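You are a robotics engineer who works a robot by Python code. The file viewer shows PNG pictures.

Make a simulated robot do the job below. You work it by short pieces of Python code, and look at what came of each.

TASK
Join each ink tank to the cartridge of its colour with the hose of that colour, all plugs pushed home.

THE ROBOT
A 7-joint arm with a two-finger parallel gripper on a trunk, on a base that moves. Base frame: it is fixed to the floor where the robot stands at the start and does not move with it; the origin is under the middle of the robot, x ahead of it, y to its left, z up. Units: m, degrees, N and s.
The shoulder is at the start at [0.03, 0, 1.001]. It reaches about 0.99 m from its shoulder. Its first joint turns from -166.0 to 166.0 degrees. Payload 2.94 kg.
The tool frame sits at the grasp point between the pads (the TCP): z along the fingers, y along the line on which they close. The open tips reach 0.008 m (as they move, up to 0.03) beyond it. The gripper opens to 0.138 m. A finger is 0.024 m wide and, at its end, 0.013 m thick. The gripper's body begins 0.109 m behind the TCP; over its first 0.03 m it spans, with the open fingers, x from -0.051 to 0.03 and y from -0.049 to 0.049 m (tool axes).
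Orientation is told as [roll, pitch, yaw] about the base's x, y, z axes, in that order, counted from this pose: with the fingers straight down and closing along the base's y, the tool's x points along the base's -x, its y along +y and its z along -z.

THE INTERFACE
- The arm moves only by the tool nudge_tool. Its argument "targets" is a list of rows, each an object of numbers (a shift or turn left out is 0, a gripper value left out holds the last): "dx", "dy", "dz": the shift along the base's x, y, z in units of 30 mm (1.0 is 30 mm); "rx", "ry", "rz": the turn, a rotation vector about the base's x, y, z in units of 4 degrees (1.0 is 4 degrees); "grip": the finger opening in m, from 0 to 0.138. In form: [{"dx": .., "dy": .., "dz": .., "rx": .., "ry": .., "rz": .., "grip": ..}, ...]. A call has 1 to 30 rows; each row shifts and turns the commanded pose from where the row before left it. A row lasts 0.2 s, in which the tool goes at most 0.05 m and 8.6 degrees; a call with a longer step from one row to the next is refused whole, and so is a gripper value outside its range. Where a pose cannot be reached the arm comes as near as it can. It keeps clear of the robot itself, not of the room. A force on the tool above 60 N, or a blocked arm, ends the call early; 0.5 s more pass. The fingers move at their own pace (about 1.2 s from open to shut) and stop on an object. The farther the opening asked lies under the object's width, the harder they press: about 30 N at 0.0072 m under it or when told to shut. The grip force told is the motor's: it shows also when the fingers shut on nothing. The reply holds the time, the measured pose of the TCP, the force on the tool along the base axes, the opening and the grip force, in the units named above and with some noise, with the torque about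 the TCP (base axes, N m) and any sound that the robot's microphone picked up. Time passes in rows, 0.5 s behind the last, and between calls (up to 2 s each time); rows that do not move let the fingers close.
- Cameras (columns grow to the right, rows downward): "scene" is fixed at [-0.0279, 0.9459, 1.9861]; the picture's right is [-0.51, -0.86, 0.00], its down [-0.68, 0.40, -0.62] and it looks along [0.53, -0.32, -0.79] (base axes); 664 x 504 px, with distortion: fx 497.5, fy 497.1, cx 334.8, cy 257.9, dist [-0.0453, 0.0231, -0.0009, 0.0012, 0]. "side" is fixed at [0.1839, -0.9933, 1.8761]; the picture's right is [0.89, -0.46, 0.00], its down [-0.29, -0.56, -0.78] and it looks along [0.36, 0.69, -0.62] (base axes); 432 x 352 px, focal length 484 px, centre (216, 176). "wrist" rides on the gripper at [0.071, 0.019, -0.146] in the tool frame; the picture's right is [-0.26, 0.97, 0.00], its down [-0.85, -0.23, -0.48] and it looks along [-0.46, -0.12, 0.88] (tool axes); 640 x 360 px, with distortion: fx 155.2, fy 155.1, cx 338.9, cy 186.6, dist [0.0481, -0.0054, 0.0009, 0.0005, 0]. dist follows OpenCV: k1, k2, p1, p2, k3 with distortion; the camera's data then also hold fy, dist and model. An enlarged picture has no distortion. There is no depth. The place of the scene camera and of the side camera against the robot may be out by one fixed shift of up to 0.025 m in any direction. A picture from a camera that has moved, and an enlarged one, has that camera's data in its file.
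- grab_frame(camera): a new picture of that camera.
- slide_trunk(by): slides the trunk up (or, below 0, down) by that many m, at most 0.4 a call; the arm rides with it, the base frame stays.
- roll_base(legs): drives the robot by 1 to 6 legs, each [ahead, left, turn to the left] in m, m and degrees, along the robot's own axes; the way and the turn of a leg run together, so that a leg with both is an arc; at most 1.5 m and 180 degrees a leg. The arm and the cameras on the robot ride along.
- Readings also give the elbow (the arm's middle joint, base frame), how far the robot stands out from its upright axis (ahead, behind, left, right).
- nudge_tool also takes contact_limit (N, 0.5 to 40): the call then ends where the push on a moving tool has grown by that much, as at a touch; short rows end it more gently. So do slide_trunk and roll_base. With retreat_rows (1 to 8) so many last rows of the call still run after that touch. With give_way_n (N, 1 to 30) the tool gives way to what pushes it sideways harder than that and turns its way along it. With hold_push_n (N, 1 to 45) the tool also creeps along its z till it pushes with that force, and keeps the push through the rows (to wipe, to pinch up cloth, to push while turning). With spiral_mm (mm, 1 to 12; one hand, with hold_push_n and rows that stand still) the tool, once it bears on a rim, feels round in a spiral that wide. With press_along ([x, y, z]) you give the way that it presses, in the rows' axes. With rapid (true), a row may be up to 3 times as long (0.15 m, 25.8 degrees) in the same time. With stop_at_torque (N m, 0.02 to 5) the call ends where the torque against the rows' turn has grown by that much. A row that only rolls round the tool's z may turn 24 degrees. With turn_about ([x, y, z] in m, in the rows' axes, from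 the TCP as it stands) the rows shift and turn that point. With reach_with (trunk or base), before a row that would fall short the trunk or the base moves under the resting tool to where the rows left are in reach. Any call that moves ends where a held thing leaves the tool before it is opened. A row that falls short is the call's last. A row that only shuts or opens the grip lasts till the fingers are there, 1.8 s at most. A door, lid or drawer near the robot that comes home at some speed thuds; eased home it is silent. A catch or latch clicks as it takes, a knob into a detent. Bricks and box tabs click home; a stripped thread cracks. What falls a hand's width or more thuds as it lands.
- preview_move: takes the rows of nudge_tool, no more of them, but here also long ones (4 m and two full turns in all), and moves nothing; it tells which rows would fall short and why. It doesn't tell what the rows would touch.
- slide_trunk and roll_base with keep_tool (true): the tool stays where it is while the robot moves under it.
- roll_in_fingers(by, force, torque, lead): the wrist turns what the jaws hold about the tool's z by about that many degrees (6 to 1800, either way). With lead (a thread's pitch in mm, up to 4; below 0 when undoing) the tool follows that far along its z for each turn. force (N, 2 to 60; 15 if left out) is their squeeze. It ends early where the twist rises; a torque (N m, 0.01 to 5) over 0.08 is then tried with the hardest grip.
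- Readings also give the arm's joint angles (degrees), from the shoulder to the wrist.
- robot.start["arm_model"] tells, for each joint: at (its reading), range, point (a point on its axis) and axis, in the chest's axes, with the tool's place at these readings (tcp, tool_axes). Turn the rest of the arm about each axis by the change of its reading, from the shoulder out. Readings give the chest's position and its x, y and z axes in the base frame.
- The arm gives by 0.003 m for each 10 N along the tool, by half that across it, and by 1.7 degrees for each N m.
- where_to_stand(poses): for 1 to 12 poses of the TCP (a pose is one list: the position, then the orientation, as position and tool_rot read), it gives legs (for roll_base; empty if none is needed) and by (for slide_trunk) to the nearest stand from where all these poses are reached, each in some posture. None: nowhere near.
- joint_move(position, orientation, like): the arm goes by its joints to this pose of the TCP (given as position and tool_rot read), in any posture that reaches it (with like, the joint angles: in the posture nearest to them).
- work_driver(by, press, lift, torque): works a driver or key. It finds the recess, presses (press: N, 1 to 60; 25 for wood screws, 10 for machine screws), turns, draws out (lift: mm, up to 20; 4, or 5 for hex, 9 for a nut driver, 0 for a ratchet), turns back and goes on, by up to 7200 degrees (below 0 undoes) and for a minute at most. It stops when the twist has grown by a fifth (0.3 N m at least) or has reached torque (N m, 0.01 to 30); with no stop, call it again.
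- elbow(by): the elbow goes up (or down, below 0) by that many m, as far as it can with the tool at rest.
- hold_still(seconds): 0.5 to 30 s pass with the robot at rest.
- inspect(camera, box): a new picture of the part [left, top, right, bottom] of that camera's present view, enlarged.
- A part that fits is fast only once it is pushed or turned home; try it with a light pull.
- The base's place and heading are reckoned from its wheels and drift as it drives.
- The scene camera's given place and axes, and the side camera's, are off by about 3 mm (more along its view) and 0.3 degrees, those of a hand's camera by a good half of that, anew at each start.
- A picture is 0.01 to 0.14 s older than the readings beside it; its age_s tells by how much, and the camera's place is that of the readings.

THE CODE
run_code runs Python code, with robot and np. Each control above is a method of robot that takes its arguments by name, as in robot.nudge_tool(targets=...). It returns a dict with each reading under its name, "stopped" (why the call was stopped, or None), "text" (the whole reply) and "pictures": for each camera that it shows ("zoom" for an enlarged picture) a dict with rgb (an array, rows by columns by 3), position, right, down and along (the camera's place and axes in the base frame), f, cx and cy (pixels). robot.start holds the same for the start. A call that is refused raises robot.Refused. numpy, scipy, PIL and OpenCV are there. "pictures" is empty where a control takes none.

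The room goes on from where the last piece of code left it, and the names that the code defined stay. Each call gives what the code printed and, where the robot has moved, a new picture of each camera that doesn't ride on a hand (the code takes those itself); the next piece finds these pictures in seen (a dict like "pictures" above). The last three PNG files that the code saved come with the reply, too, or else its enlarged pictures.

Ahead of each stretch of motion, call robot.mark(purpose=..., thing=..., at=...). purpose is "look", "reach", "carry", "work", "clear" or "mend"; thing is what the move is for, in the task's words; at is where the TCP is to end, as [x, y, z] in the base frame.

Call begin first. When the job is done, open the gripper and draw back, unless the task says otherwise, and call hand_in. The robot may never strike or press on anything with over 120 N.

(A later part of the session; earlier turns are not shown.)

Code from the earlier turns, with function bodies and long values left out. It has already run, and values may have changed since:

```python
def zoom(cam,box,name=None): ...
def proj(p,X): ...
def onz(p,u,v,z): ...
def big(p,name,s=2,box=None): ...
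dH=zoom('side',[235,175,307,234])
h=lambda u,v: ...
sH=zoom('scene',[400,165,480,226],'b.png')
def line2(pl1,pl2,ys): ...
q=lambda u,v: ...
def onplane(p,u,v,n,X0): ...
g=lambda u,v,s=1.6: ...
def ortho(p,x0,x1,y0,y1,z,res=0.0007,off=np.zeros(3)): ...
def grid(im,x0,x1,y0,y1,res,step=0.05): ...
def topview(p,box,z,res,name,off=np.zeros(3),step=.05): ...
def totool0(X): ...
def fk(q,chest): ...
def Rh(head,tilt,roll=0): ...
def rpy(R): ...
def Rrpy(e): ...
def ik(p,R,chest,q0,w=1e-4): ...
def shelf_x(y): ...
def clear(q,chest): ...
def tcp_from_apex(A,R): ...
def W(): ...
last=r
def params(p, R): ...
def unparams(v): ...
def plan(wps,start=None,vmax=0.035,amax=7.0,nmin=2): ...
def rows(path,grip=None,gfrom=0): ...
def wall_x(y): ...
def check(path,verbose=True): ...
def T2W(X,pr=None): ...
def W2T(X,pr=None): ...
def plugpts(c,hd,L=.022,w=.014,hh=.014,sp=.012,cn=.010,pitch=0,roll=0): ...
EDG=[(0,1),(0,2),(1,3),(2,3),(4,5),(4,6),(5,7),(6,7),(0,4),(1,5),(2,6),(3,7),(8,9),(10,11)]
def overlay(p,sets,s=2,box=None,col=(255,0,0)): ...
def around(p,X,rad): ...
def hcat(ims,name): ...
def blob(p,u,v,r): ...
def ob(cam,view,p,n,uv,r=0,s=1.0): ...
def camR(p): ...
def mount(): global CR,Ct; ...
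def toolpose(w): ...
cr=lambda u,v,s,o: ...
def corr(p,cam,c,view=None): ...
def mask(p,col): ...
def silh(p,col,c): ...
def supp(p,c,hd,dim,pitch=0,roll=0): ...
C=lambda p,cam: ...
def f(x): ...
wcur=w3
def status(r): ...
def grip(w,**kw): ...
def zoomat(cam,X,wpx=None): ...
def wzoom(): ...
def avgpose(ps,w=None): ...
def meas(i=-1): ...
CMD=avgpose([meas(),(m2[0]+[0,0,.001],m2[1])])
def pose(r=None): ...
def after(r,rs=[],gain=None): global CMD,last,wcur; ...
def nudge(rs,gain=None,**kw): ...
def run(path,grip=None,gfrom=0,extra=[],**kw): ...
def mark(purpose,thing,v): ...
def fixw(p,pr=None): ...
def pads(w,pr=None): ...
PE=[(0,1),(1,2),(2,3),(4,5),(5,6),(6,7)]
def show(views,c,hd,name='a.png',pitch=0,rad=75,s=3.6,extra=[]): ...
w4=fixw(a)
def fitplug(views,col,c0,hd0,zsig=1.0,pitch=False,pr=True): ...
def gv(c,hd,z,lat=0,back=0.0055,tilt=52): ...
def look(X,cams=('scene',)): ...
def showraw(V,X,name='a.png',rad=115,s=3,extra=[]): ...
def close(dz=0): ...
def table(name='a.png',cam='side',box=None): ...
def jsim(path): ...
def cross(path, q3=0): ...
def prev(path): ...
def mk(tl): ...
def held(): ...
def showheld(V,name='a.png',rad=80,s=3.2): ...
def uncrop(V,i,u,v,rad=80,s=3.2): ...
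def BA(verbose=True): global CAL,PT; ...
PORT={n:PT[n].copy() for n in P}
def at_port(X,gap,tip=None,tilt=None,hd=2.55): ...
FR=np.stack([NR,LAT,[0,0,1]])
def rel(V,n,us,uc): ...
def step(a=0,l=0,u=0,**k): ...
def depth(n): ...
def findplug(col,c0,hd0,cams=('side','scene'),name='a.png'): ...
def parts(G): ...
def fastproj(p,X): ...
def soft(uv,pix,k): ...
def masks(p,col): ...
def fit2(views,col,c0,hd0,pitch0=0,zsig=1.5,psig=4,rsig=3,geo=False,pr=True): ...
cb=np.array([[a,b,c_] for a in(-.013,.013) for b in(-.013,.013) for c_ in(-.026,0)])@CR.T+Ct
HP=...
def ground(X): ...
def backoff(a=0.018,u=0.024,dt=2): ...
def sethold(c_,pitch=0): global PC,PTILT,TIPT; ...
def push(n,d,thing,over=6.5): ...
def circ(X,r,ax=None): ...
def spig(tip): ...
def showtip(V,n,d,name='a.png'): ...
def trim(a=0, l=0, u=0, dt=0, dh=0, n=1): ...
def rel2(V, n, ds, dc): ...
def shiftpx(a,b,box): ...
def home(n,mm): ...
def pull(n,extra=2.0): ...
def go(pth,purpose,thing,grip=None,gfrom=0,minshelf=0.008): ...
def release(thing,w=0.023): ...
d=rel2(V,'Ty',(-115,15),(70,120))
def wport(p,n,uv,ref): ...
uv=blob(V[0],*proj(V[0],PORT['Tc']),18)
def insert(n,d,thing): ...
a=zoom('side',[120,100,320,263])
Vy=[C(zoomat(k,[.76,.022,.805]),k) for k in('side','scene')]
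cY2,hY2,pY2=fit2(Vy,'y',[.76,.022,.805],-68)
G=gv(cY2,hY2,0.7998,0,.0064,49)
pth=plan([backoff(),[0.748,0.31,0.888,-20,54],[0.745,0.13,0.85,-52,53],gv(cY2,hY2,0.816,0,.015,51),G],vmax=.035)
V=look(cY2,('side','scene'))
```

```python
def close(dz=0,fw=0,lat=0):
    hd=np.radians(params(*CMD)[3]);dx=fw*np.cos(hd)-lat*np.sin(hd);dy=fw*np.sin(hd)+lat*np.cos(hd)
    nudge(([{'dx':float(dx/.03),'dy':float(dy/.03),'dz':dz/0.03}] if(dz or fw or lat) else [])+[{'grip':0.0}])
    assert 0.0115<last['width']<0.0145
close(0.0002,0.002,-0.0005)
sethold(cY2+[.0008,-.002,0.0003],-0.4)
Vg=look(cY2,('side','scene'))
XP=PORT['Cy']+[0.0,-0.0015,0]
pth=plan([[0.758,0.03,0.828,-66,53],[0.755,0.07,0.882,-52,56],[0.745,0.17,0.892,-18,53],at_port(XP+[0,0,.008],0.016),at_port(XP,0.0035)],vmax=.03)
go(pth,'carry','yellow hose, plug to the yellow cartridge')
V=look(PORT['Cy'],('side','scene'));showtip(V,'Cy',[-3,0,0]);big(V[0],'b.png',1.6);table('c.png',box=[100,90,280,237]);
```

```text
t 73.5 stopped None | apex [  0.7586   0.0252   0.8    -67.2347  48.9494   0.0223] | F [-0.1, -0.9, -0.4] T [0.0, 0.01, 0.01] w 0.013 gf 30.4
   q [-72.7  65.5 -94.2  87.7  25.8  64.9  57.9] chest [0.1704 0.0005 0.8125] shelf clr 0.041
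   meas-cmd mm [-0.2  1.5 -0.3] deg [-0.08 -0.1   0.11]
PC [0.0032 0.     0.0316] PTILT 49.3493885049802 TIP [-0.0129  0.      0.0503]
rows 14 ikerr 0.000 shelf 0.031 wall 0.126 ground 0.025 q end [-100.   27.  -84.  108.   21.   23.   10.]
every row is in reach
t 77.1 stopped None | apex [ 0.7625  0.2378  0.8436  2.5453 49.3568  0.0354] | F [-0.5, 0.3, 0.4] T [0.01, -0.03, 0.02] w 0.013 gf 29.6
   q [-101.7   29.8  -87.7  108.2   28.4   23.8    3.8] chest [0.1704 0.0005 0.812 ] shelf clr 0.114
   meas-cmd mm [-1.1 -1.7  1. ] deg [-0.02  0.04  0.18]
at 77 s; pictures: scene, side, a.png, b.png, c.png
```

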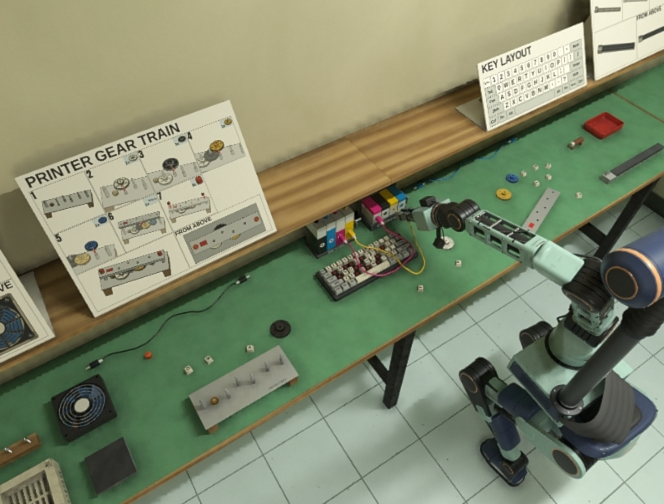

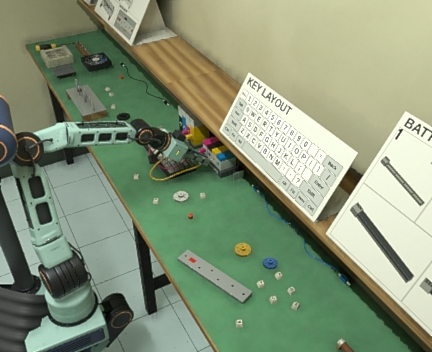

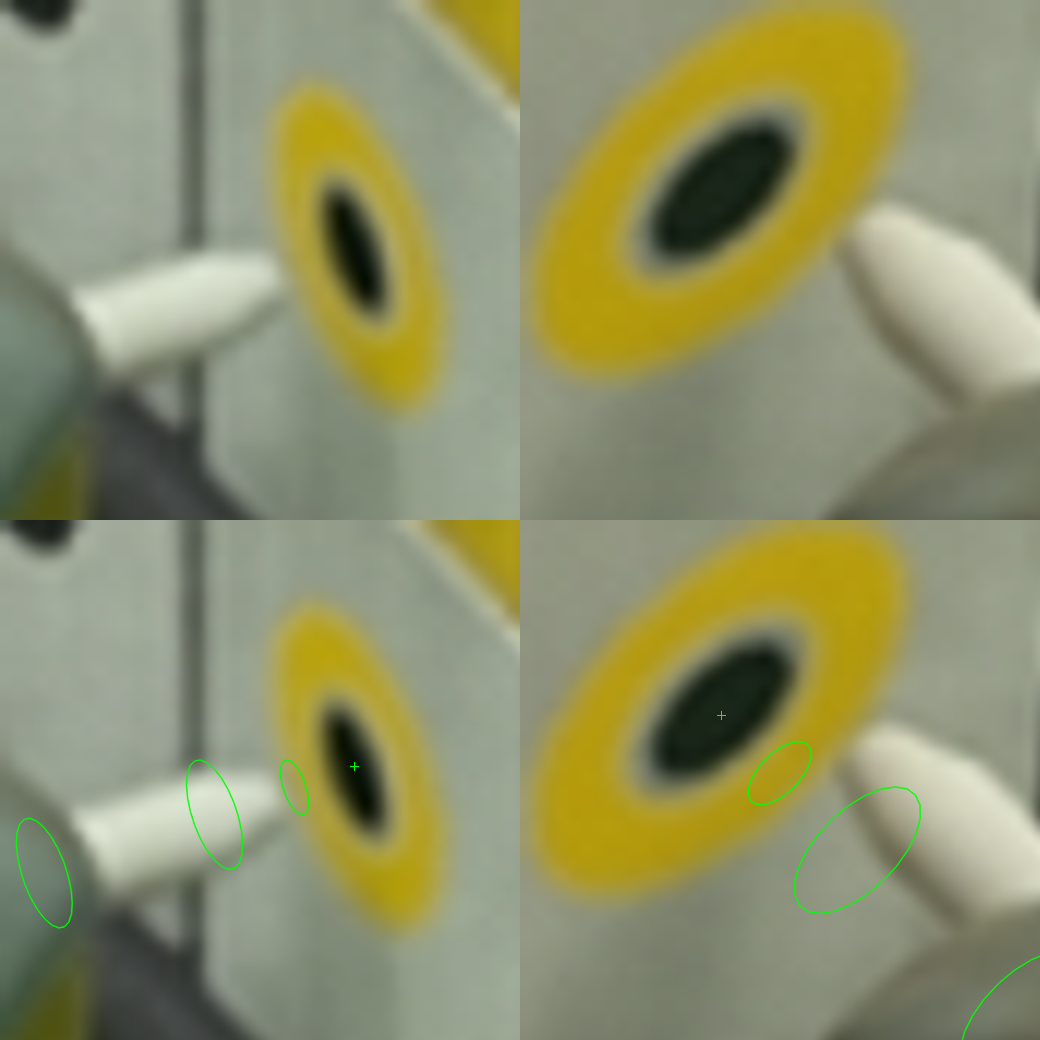

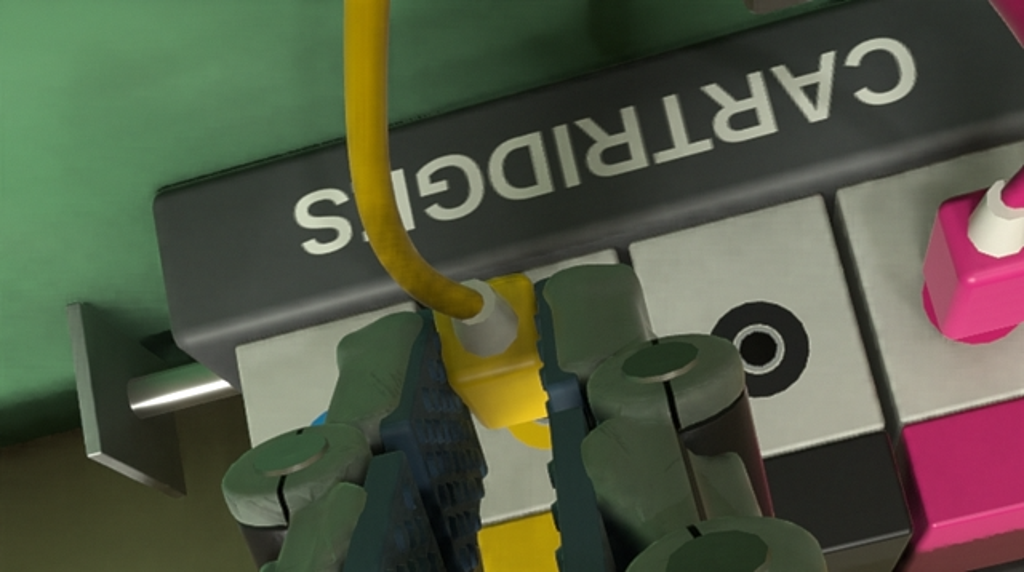

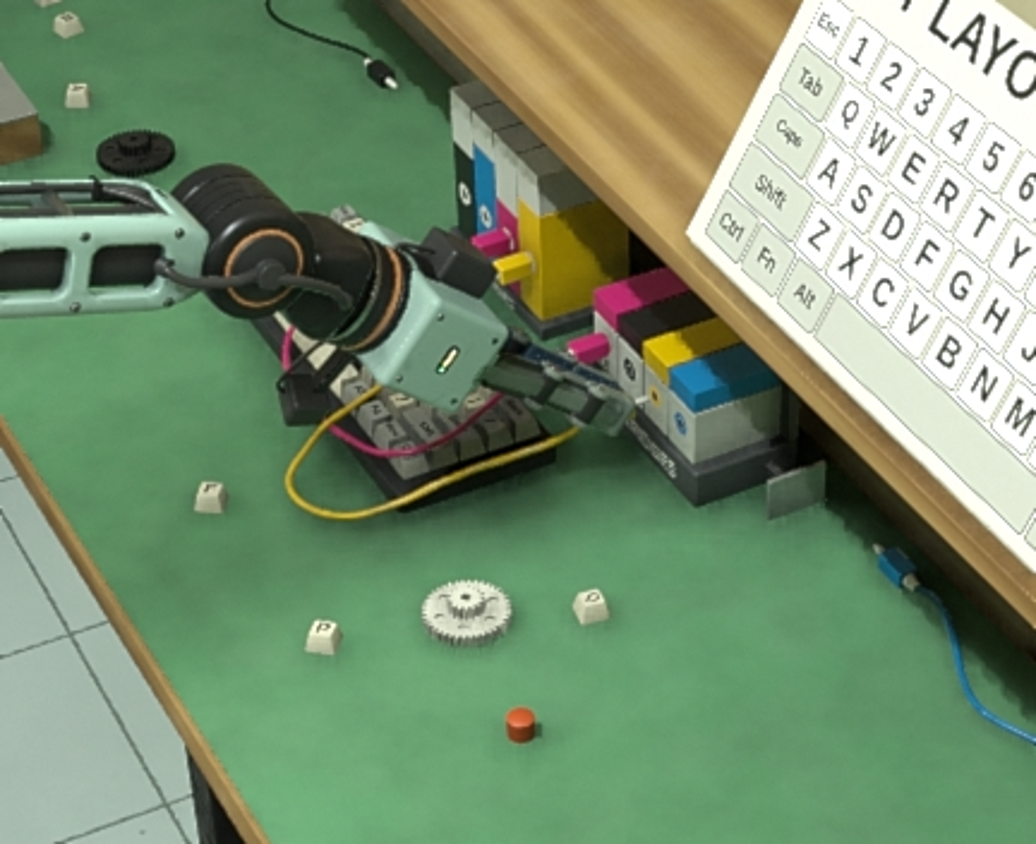

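```python
d=rel2(V,'Cy',(-81,32),(150,45))
def approach(n,d,thing,gap=1.5):
    mark('work',thing,at_port(PORT[n],-0.013));a=max(0,-d[0]-gap)
    nudge([step(a/2,-d[1]*.7,-d[2]*.7),step(a/2,-d[1]*.3,-d[2]*.3),{}],gain=0.2)
    V=look(PORT[n],('side','scene'));showtip(V,n,[d[0]+a,0,0]);return V
V=approach('Cy',d,'yellow hose, plug into the yellow cartridge')
```

```text
tip rel port mm [-5.1  -1.86  1.35] miss 0.01
t 77.8 stopped None | apex [ 0.7659  0.2398  0.8422  2.5349 49.3644  0.0516] | F [0.0, 0.5, 0.0] T [0.03, 0.01, 0.01] w 0.013 gf 30.5
   q [-100.4   30.3  -86.5  107.6   28.7   23.7    3.9] chest [0.1705 0.0006 0.812 ] shelf clr 0.111
   meas-cmd mm [-0.9  0.  -0.3] deg [-0.05  0.04  0.08]
at 78 s; pictures: scene, side, a.png
```

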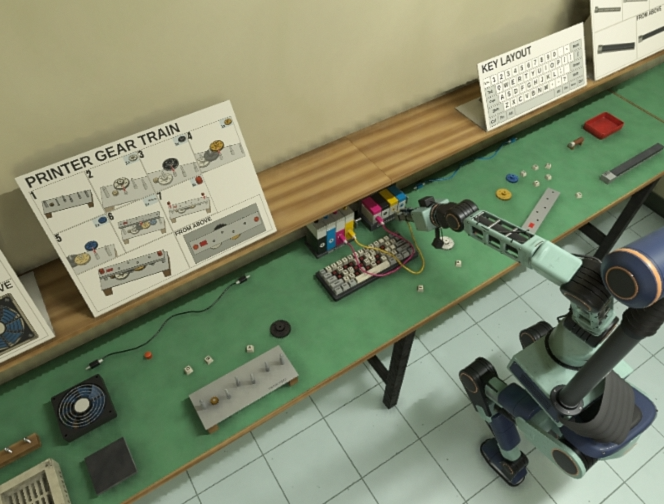

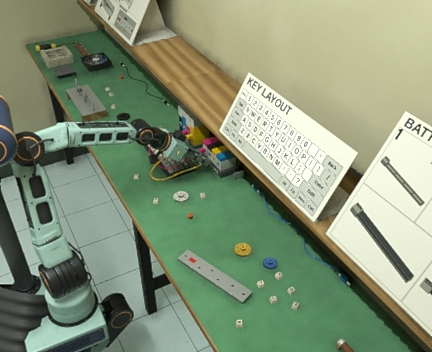

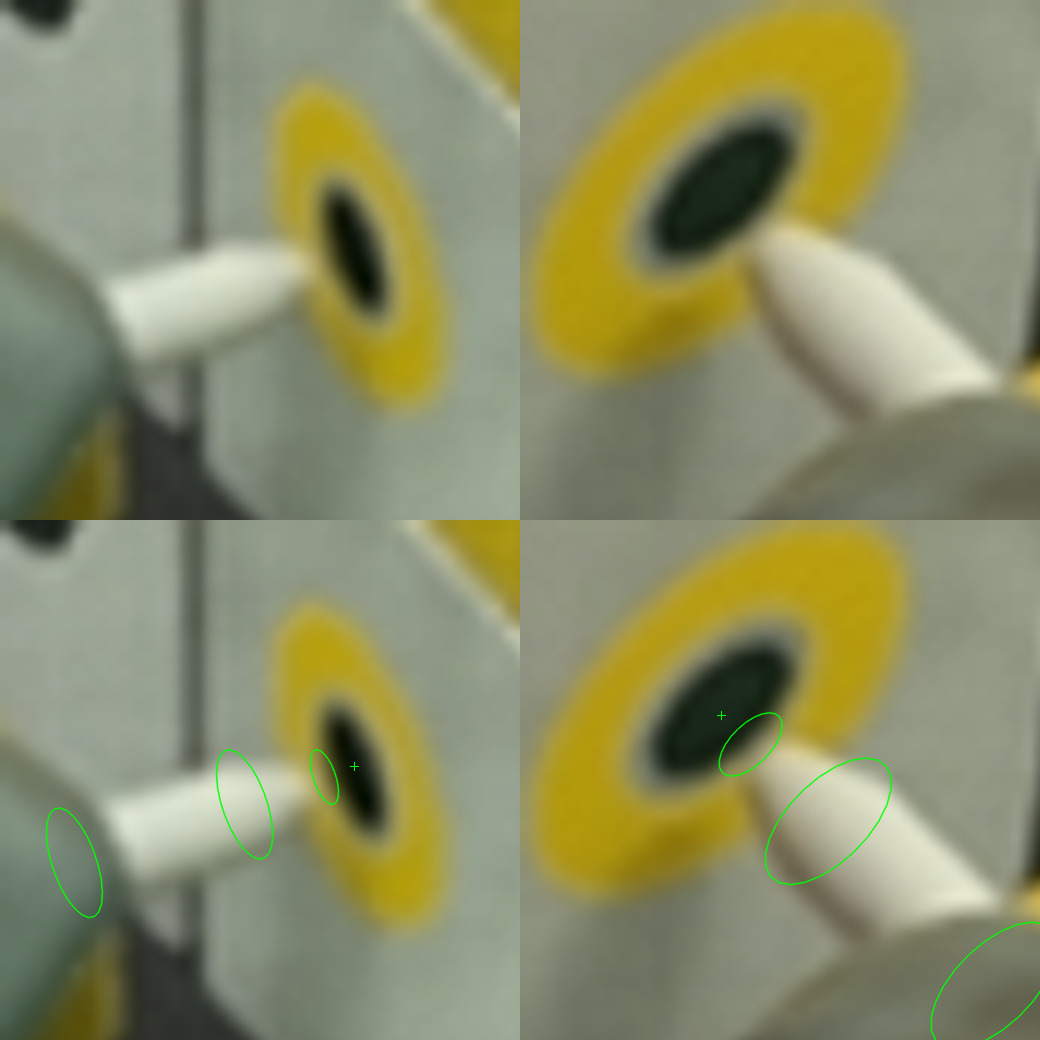

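```python
d=rel2(V,'Cy',(-53,22),(53,59))
ok=insert('Cy',d,'yellow hose, plug into the yellow cartridge')
V=look(PORT['Cy'],('side','scene'));showraw(V,PORT['Cy'],'a.png',rad=75,s=3.3)
c0=[.875,.076,.805]
Vb=[C(zoomat(k,c0),k) for k in('side','scene')];cB1,hB1,pB1=fit2(Vb,'c',c0,91);show(Vb,cB1,hB1,'b.png',pitch=pB1,rad=130,s=2.8)
for p,uvs in[(C(sH,'scene'),[(0,205),(425,0)]),(C(dH,'side'),[h(180,0),h(864,688)]),(C(w4,'wrist'),[g(0,258),g(300,337),g(560,408)])]:
    print([onz(p,*u,0.7985).round(4) for u in uvs])
```

```text
tip rel port mm [-2.71 -0.01 -0.24] miss 0.06
t 79.4 stopped None | apex [ 0.7742  0.2402  0.8425  2.5349 49.3644  0.0516] | F [-1.7, -3.1, -0.8] T [-0.06, 0.06, -0.13] w 0.013 gf 30.0
   q [-98.1  30.7 -84.9 106.1  28.9  24.4   3.9] chest [0.1703 0.0003 0.812 ] shelf clr 0.104
   meas-cmd mm [-2.7 -0.9  0.5] deg [-0.26 -0.14  0.06]
   tip meas [ 5.2 -0.9 -0.6] cmd [ 7.9  0.  -1. ] F(port axes) [-1.8 -3.  -0.8]
t 81.0 stopped None | apex [ 0.7882  0.2408  0.8425  2.5349 49.3644  0.0516] | F [-20.7, -4.7, 2.0] T [-0.12, 0.23, -0.08] w 0.013 gf 29.6
   q [-94.9  30.7 -82.5 104.2  29.1  25.5   3.3] chest [ 0.1705 -0.0005  0.8105] shelf clr 0.094
   >> heard: snap
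   meas-cmd mm [-8.6 -1.4 -0.1] deg [-0.15 -0.66 -0.11]
   tip meas [13.3 -1.1 -1.4] cmd [21.9  0.  -1. ] F(port axes) [-20.9  -3.8   2. ]
t 82.1 stopped None | apex [ 0.7778  0.2403  0.8425  2.5349 49.3644  0.0516] | F [4.1, -2.2, -0.9] T [-0.04, -0.06, -0.03] w 0.013 gf 29.7
   q [-96.4  30.6 -83.5 105.4  29.   23.9   3.6] chest [0.1717 0.0009 0.811 ] shelf clr 0.098
   >> mean force: [3.62, -1.72, -0.4]
   meas-cmd mm [ 1.4 -1.   0.2] deg [-0.18  0.23  0.07]
   tip meas [12.9 -1.1 -0.7] cmd [11.6  0.  -1. ] F(port axes) [ 3.5 -1.9 -0.4]
plug [0.8756 0.0756 0.804 ] hd 91.8 pitch 0.0 roll -3.1 shifts mm [-0.5 -0.1  0.4 -0.3] 
[array([0.899 , 0.1385, 0.7985]), array([ 0.9069, -0.0916,  0.7985])]
[array([0.8991, 0.1574, 0.7985]), array([ 0.9119, -0.1714,  0.7985])]
[array([ 0.9075, -0.0474,  0.7985]), array([0.9024, 0.0369, 0.7985]), array([0.8945, 0.1913, 0.7985])]
at 82 s; pictures: scene, side, a.png, b.png
```

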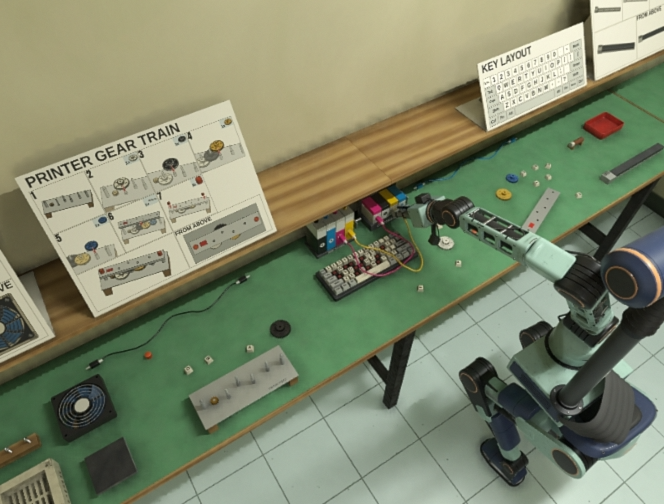

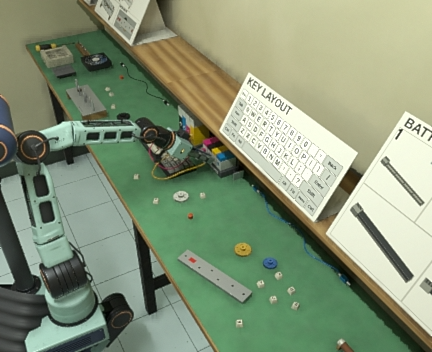

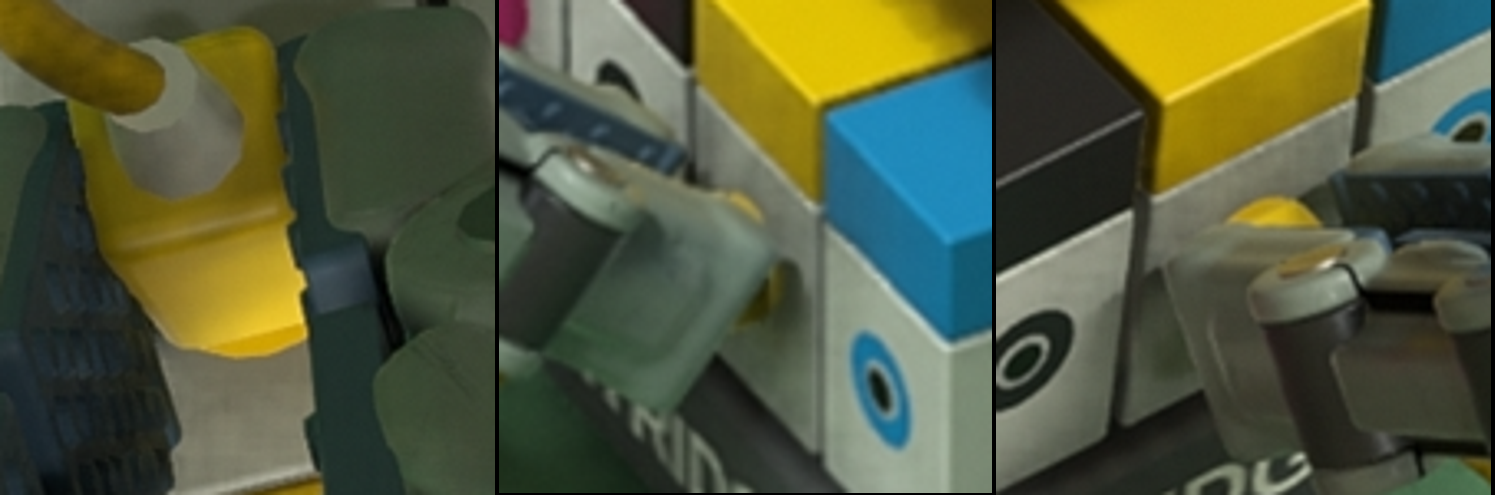

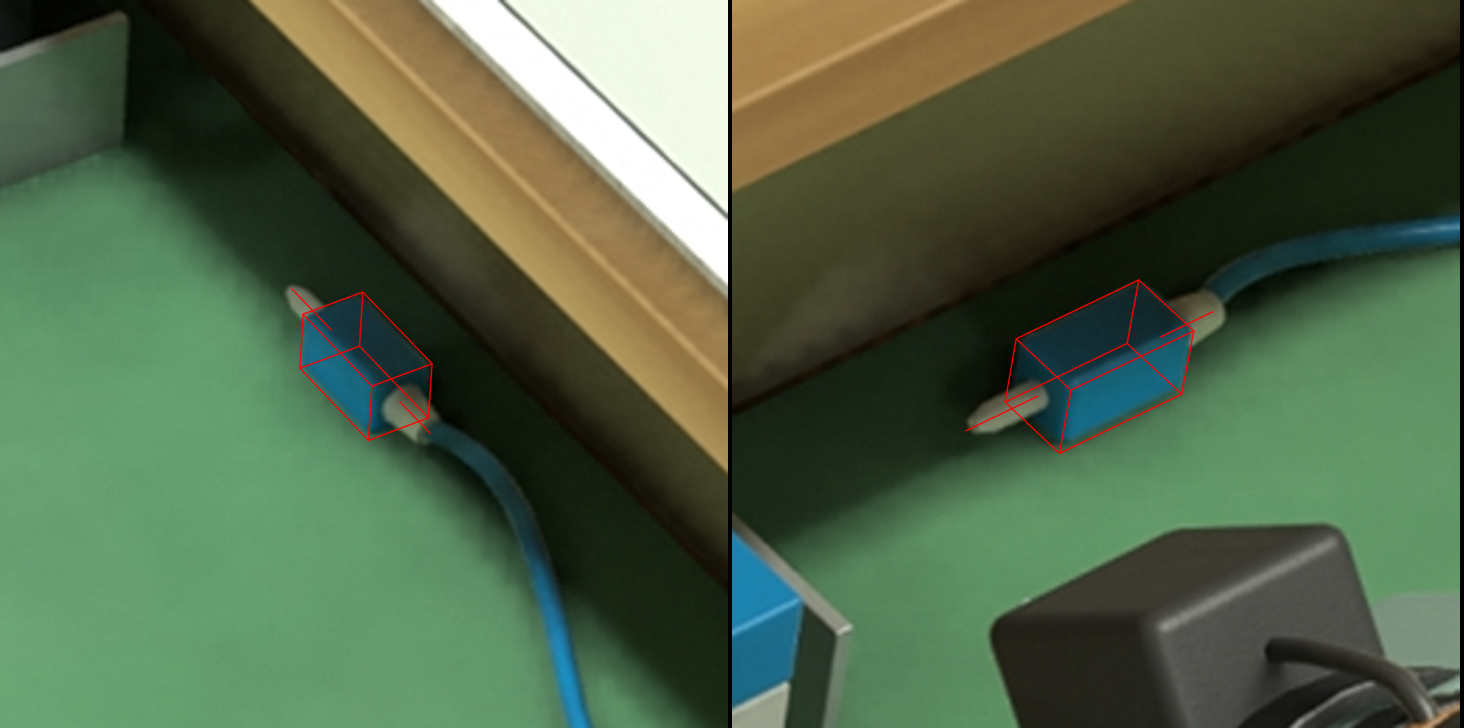

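```python
def wall_x(y): return 0.9005-0.0436*(y-0.1)
def sethp(w):
    global HP
    HP=np.vstack([[[x,y,z] for x in(-.032,.032) for y,z in((-.05,-.109),(.05,-.109),(-.058,-.14),(.058,-.14))],[[-.051,y,z] for y in(-.02,.02) for z in(-.115,-.16)],cb,
      [[x,s_*(w/2+y),z] for x in(-.015,.015) for s_ in(-1,1) for y,z in((.020,-.01),(.022,-.052))],[[-.010,s_*(w/2+.013),.026] for s_ in(-1,1)]])
sethp(.032)
cB1=np.array([.8752,.0756,.805])
E=[cB1[0]-.0057,cB1[1]-.0035,0.8035,82,52,-5]
PRE=[E[0]-.004,E[1]-.008,0.822,81,55,-5]
F_=[cB1[0]-.017,cB1[1]-.004,0.7999,80,52,0]
pth=plan([backoff(dt=0),[0.765,0.175,0.866,22,46],[0.815,0.09,0.838,56,56,-2],PRE],vmax=.035);check(pth,True);print(cross(pth),prev(pth))
check([unparams(v) for v in(PRE,E,F_)])
```

```text
0 [ 0.778  0.24   0.842  2.535 49.364  0.052] [-96.  30. -83. 105.  29.  24.   3.] ik 0.000 shelf 0.098 wall 0.105 ground 0.050
1 [ 0.77   0.24   0.853  2.535 49.364  0.029] [-99.  30. -86. 105.  28.  26.   4.] ik 0.000 shelf 0.101 wall 0.113 ground 0.061
2 [ 0.76   0.233  0.866  4.239 48.943  0.   ] [-103.   27.  -90.  106.   26.   27.    2.] ik 0.000 shelf 0.105 wall 0.122 ground 0.047
3 [ 0.762  0.211  0.866 10.567 47.539  0.   ] [-102.   18.  -89.  108.   24.   25.   -7.] ik 0.000 shelf 0.096 wall 0.118 ground 0.087
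4 [ 0.763  0.19   0.866 16.952 46.426 -0.   ] [-98.   9. -85. 109.  22.  25. -16.] ik 0.000 shelf 0.086 wall 0.114 ground 0.087
5 [ 0.766  0.171  0.866 23.411 46.049 -0.005] [-87.   5. -78. 109.  30.  28. -33.] ik 0.000 shelf 0.076 wall 0.109 ground 0.086
6 [ 0.771  0.152  0.863 29.75  47.308 -0.151] [-74.   6. -71. 109.  47.  33. -57.] ik 0.000 shelf 0.062 wall 0.103 ground 0.084
7 [ 0.779  0.135  0.858 35.792 49.596 -0.448] [-61.  10. -66. 109.  63.  41. -78.] ik 0.000 shelf 0.044 wall 0.094 ground 0.079
8 [ 0.789  0.119  0.852 41.689 52.192 -0.847] [-50.  15. -63. 107.  74.  52. -93.] ik 0.000 shelf 0.029 wall 0.084 ground 0.073
9 [ 0.8    0.105  0.846 47.676 54.516 -1.317] [ -39.   21.  -59.  104.   80.   63. -103.] ik 0.000 shelf 0.019 wall 0.073 ground 0.067
10 [ 0.811  0.093  0.84  53.938 55.897 -1.833] [ -30.   27.  -55.   98.   83.   73. -108.] ik 0.000 shelf 0.017 wall 0.061 ground 0.060
11 [ 0.823  0.084  0.835 60.389 55.994 -2.392] [ -22.   33.  -52.   90.   84.   82. -111.] ik 0.000 shelf 0.022 wall 0.050 ground 0.055
12 [ 0.835  0.076  0.831 66.835 55.916 -3.098] [ -16.   38.  -49.   81.   84.   89. -113.] ik 0.000 shelf 0.026 wall 0.037 ground 0.050
13 [ 0.849  0.069  0.827 73.275 55.665 -3.919] [ -10.   44.  -47.   71.   85.   95. -113.] ik 0.000 shelf 0.029 wall 0.024 ground 0.046
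14 [ 0.86   0.065  0.823 78.425 55.275 -4.632] [  -6.   49.  -45.   60.   85.  100. -113.] ik 0.000 shelf 0.031 wall 0.013 ground 0.043
15 [ 0.865  0.064  0.822 81.    55.    -5.   ] [  -3.   52.  -44.   54.   86.  101. -112.] ik 0.000 shelf 0.031 wall 0.008 ground 0.041
rows 15 ikerr 0.000 shelf 0.017 wall 0.008 ground 0.041 q end [  -3.   52.  -44.   54.   86.  101. -112.]
[(4, -23.8)] every row is in reach
0 [ 0.865  0.064  0.822 81.    55.    -5.   ] [-138.  -62. -109.   54.   -3.   75.  -82.] ik 0.000 shelf 0.031 wall 0.008 ground 0.041
1 [ 0.869  0.072  0.804 82.    52.    -5.   ] [-140.  -62. -111.   54.   -5.   75.  -82.] ik 0.000 shelf 0.038 wall 0.003 ground 0.022
2 [ 0.858  0.072  0.8   80.    52.    -0.   ] [-140.  -61. -112.   55.   -4.   75.  -78.] ik 0.000 shelf 0.041 wall 0.010 ground 0.021
rows 2 ikerr 0.000 shelf 0.031 wall 0.003 ground 0.021 q end [-140.  -61. -112.   55.   -4.   75.  -78.]
at 82 s; pictures: scene, side
```

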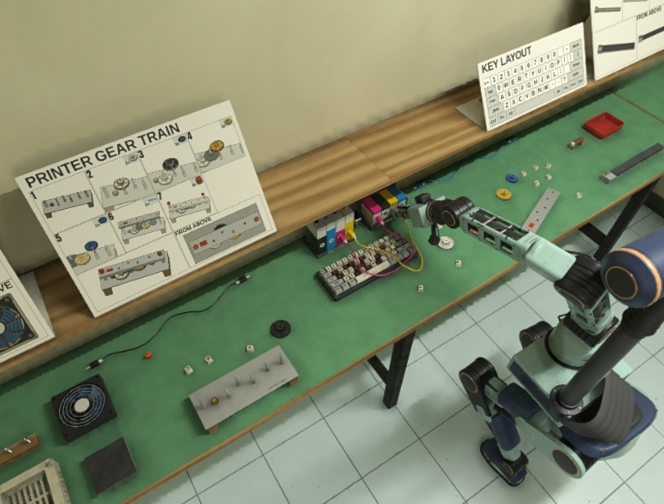

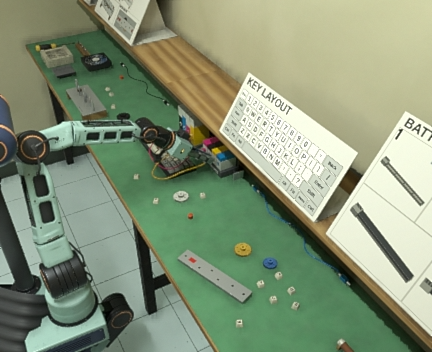

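```python
release('yellow hose, plug in the cartridge',0.021)
pth=plan([backoff(dt=0),[0.765,0.175,0.866,22,46],[0.815,0.09,0.838,56,56,-2],PRE],vmax=.035)
go(pth,'reach','blue hose, near plug',0.032,3)
V=look(cB1,('scene',))
wl=np.array([[wall_x(y),y,.7985] for y in(0,.15)])
showraw(V,cB1,rad=135,s=2.7,extra=[(plugpts(cB1,hB1,.024,.013,.013),EDG),(pads(.032),PE),(wl,[(0,1)])]);big(wcur,'b.png',1.7);table('c.png','scene');
```

```text
t 83.1 stopped None | apex [ 0.778   0.2403  0.8425  2.4632 49.4307  0.0347] | F [0.3, 0.1, -0.1] T [-0.02, -0.01, 0.01] w 0.0207 gf 0.1
   q [-96.5  30.7 -83.5 105.4  29.   23.9   3.7] chest [0.1713 0.0009 0.811 ] shelf clr 0.099
   >> mean force: [0.53, -0.38, -0.21]
   meas-cmd mm [ 0.7 -0.3  0.2] deg [-0.24  0.22 -0.06]
rows 15 ikerr 0.000 shelf 0.017 wall 0.008 ground 0.041 q end [  -3.   52.  -44.   54.   86.  101. -112.]
every row is in reach
t 86.6 stopped None | apex [ 0.8651  0.0642  0.8221 81.0031 55.0439 -5.0037] | F [-0.1, -1.0, -0.5] T [-0.01, 0.0, 0.04] w 0.0322 gf 0.0
   q [  -3.5   51.4  -42.8   55.5   85.   101.  -112.5] chest [0.1713 0.0009 0.8113] shelf clr 0.032
   meas-cmd mm [-2.   0.3  0.7] deg [ 0.02  0.22 -0.02]
at 87 s; pictures: scene, side, a.png, b.png, c.png
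```

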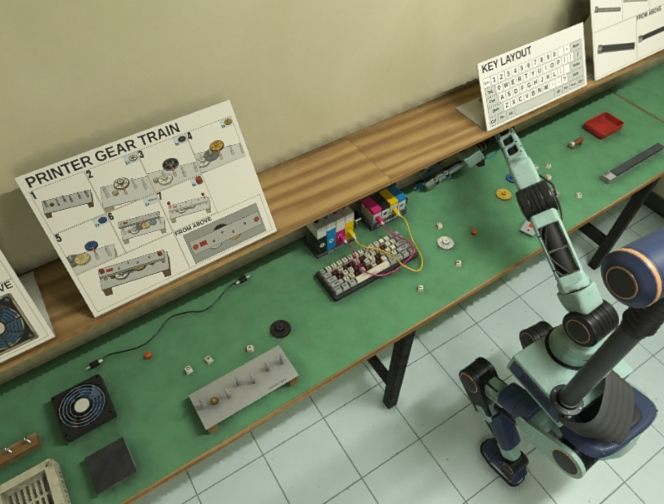

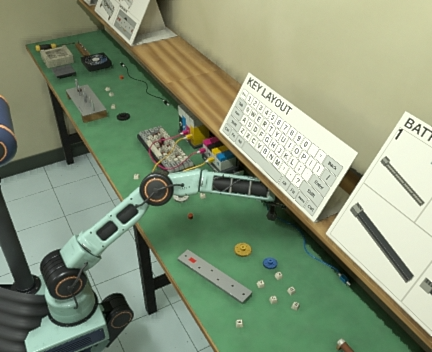

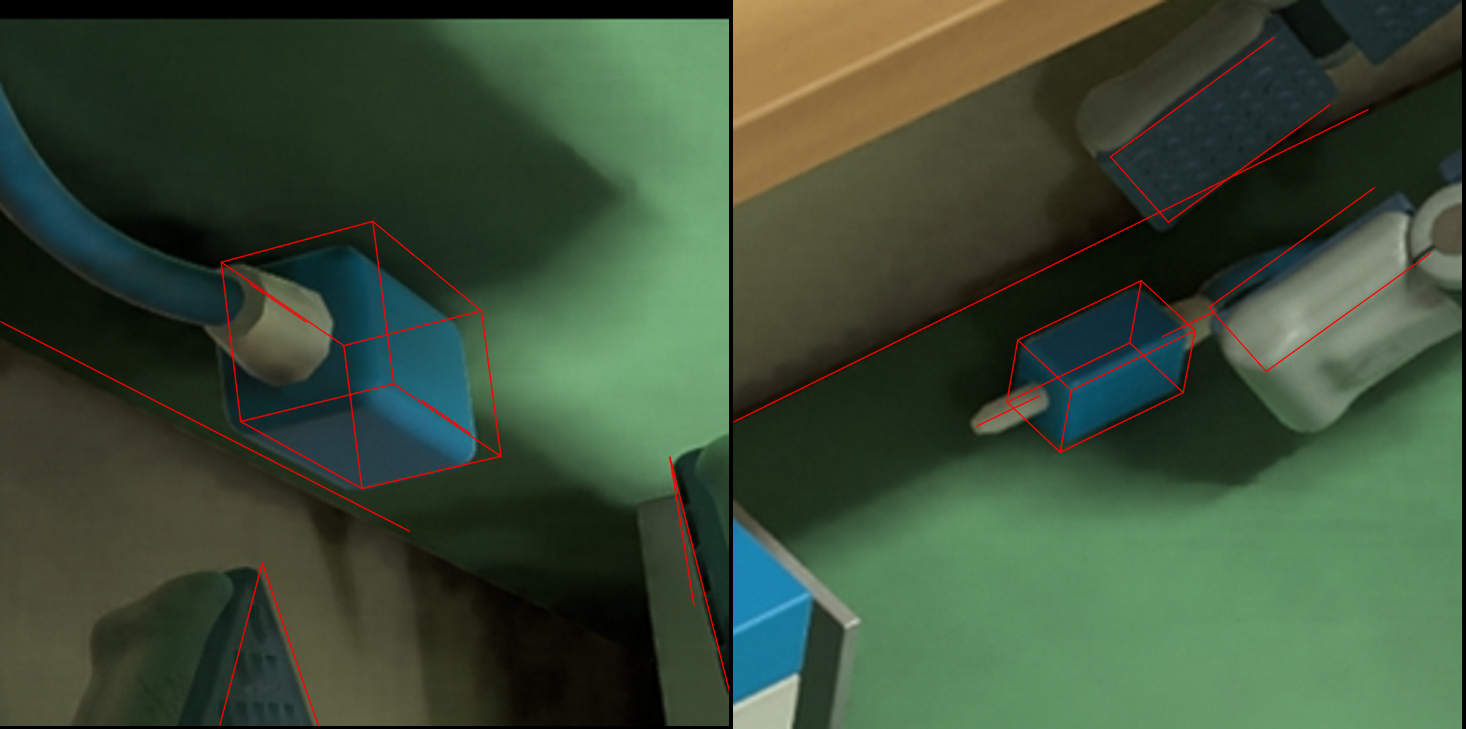

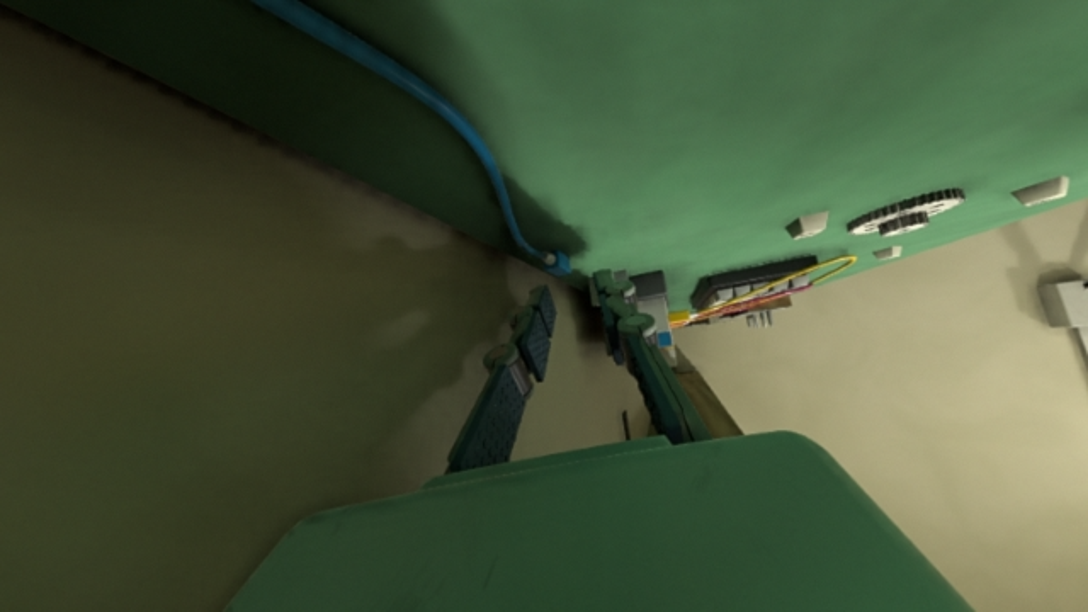

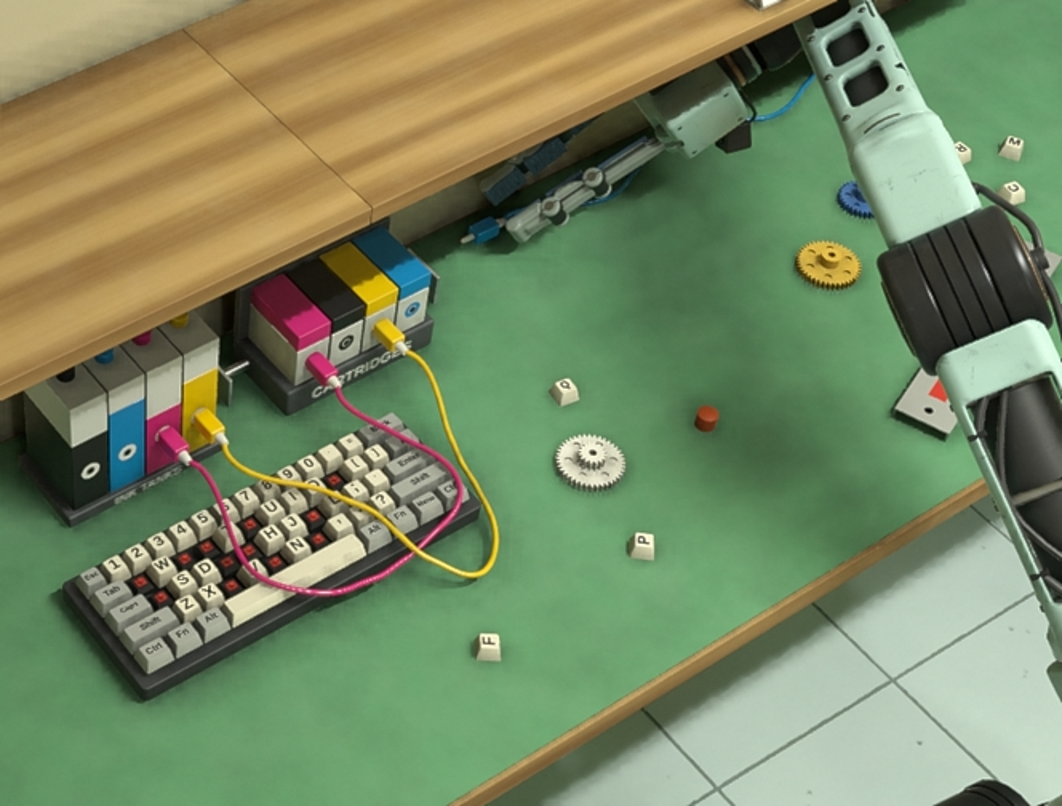

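```python
E1=[cB1[0]-.0042,cB1[1]-.0045,0.812,82,53,-5];E=[cB1[0]-.0042,cB1[1]-.0035,0.8035,82,52,-5]
F_=[cB1[0]-.0145,cB1[1]-.0055,0.7999,83,52,0]
pth=plan([E1,E,[cB1[0]-.009,cB1[1]-.0045,0.8013,82,52,-2.5],F_],vmax=.006,amax=2);check(pth,False)
mark('reach','blue hose, near plug',F_)
run(pth,contact_limit=6)
V=look(cB1,('scene',))
showraw(V,cB1,rad=135,s=2.7,extra=[(pads(.032),PE),(wl,[(0,1)])])
```

```text
rows 9 ikerr 0.000 shelf 0.031 wall 0.001 ground 0.021 q end [  -2.   56.  -43.   48.   83.  104. -107.]
t 88.7 stopped None | apex [ 0.8605  0.0703  0.8    83.0023 52.0076 -0.0384] | F [-0.1, 0.2, 0.8] T [0.0, 0.04, 0.0] w 0.0322 gf 0.0
   q [  -2.6   55.1  -42.    49.1   82.6  103.1 -107.4] chest [0.1713 0.0009 0.8113] shelf clr 0.042
   meas-cmd mm [-1.2  1.1  0.4] deg [ 0.01  0.04 -0.19]
at 89 s; pictures: scene, side, a.png
```

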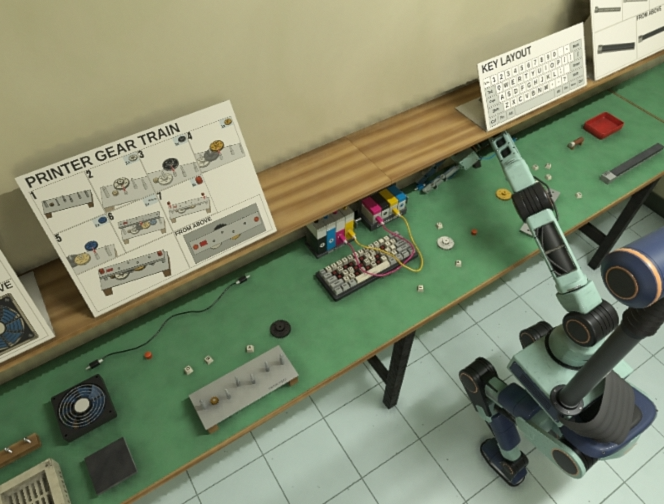

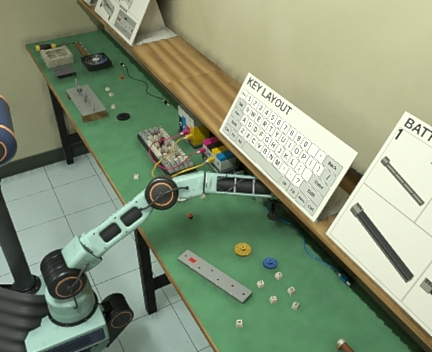

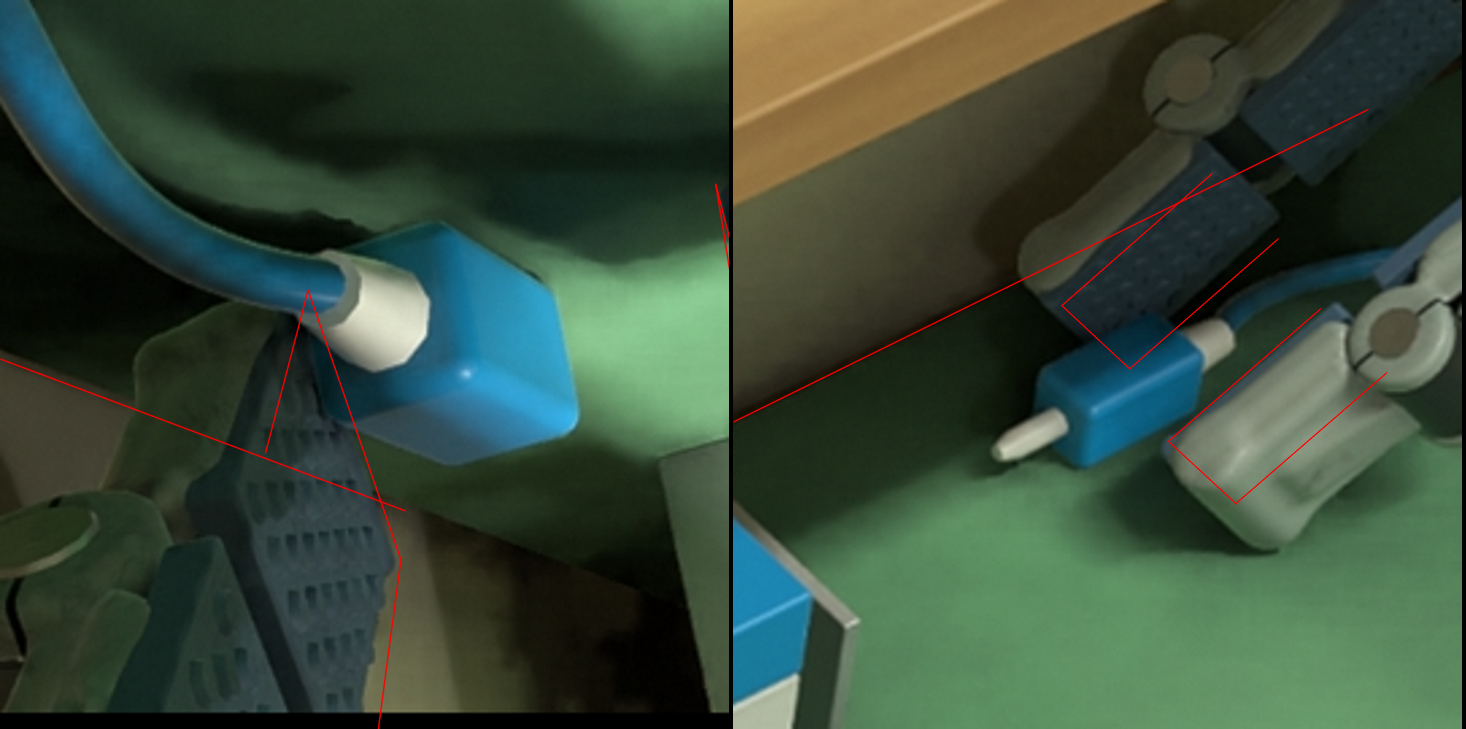

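```python
close(-0.0005)
v=params(*CMD);dd=np.array([np.cos(np.radians(v[3])),np.sin(np.radians(v[3])),0])
cH=np.r_[(v[:3]+dd*.0058)[:2],.805];sethold(cH)
V=look(cH,('scene',));show(V,cH,v[3],rad=80,s=4.3)
```

```text
t 89.5 stopped None | apex [ 0.8602  0.0703  0.7992 83.0195 52.0116 -0.0707] | F [-0.6, -0.4, 0.8] T [0.02, 0.04, 0.02] w 0.0132 gf 29.8
   q [  -2.5   55.1  -41.9   49.3   82.5  103.2 -107.6] chest [0.1712 0.0009 0.8113] shelf clr 0.044
   meas-cmd mm [-1.4 -0.3 -1.2] deg [ 0.09  0.02 -0.16]
PC [0.0039 0.     0.0305] PTILT 52.01163978514454 TIP [-0.0113  0.      0.05  ]
at 90 s; pictures: scene, side, a.png
```

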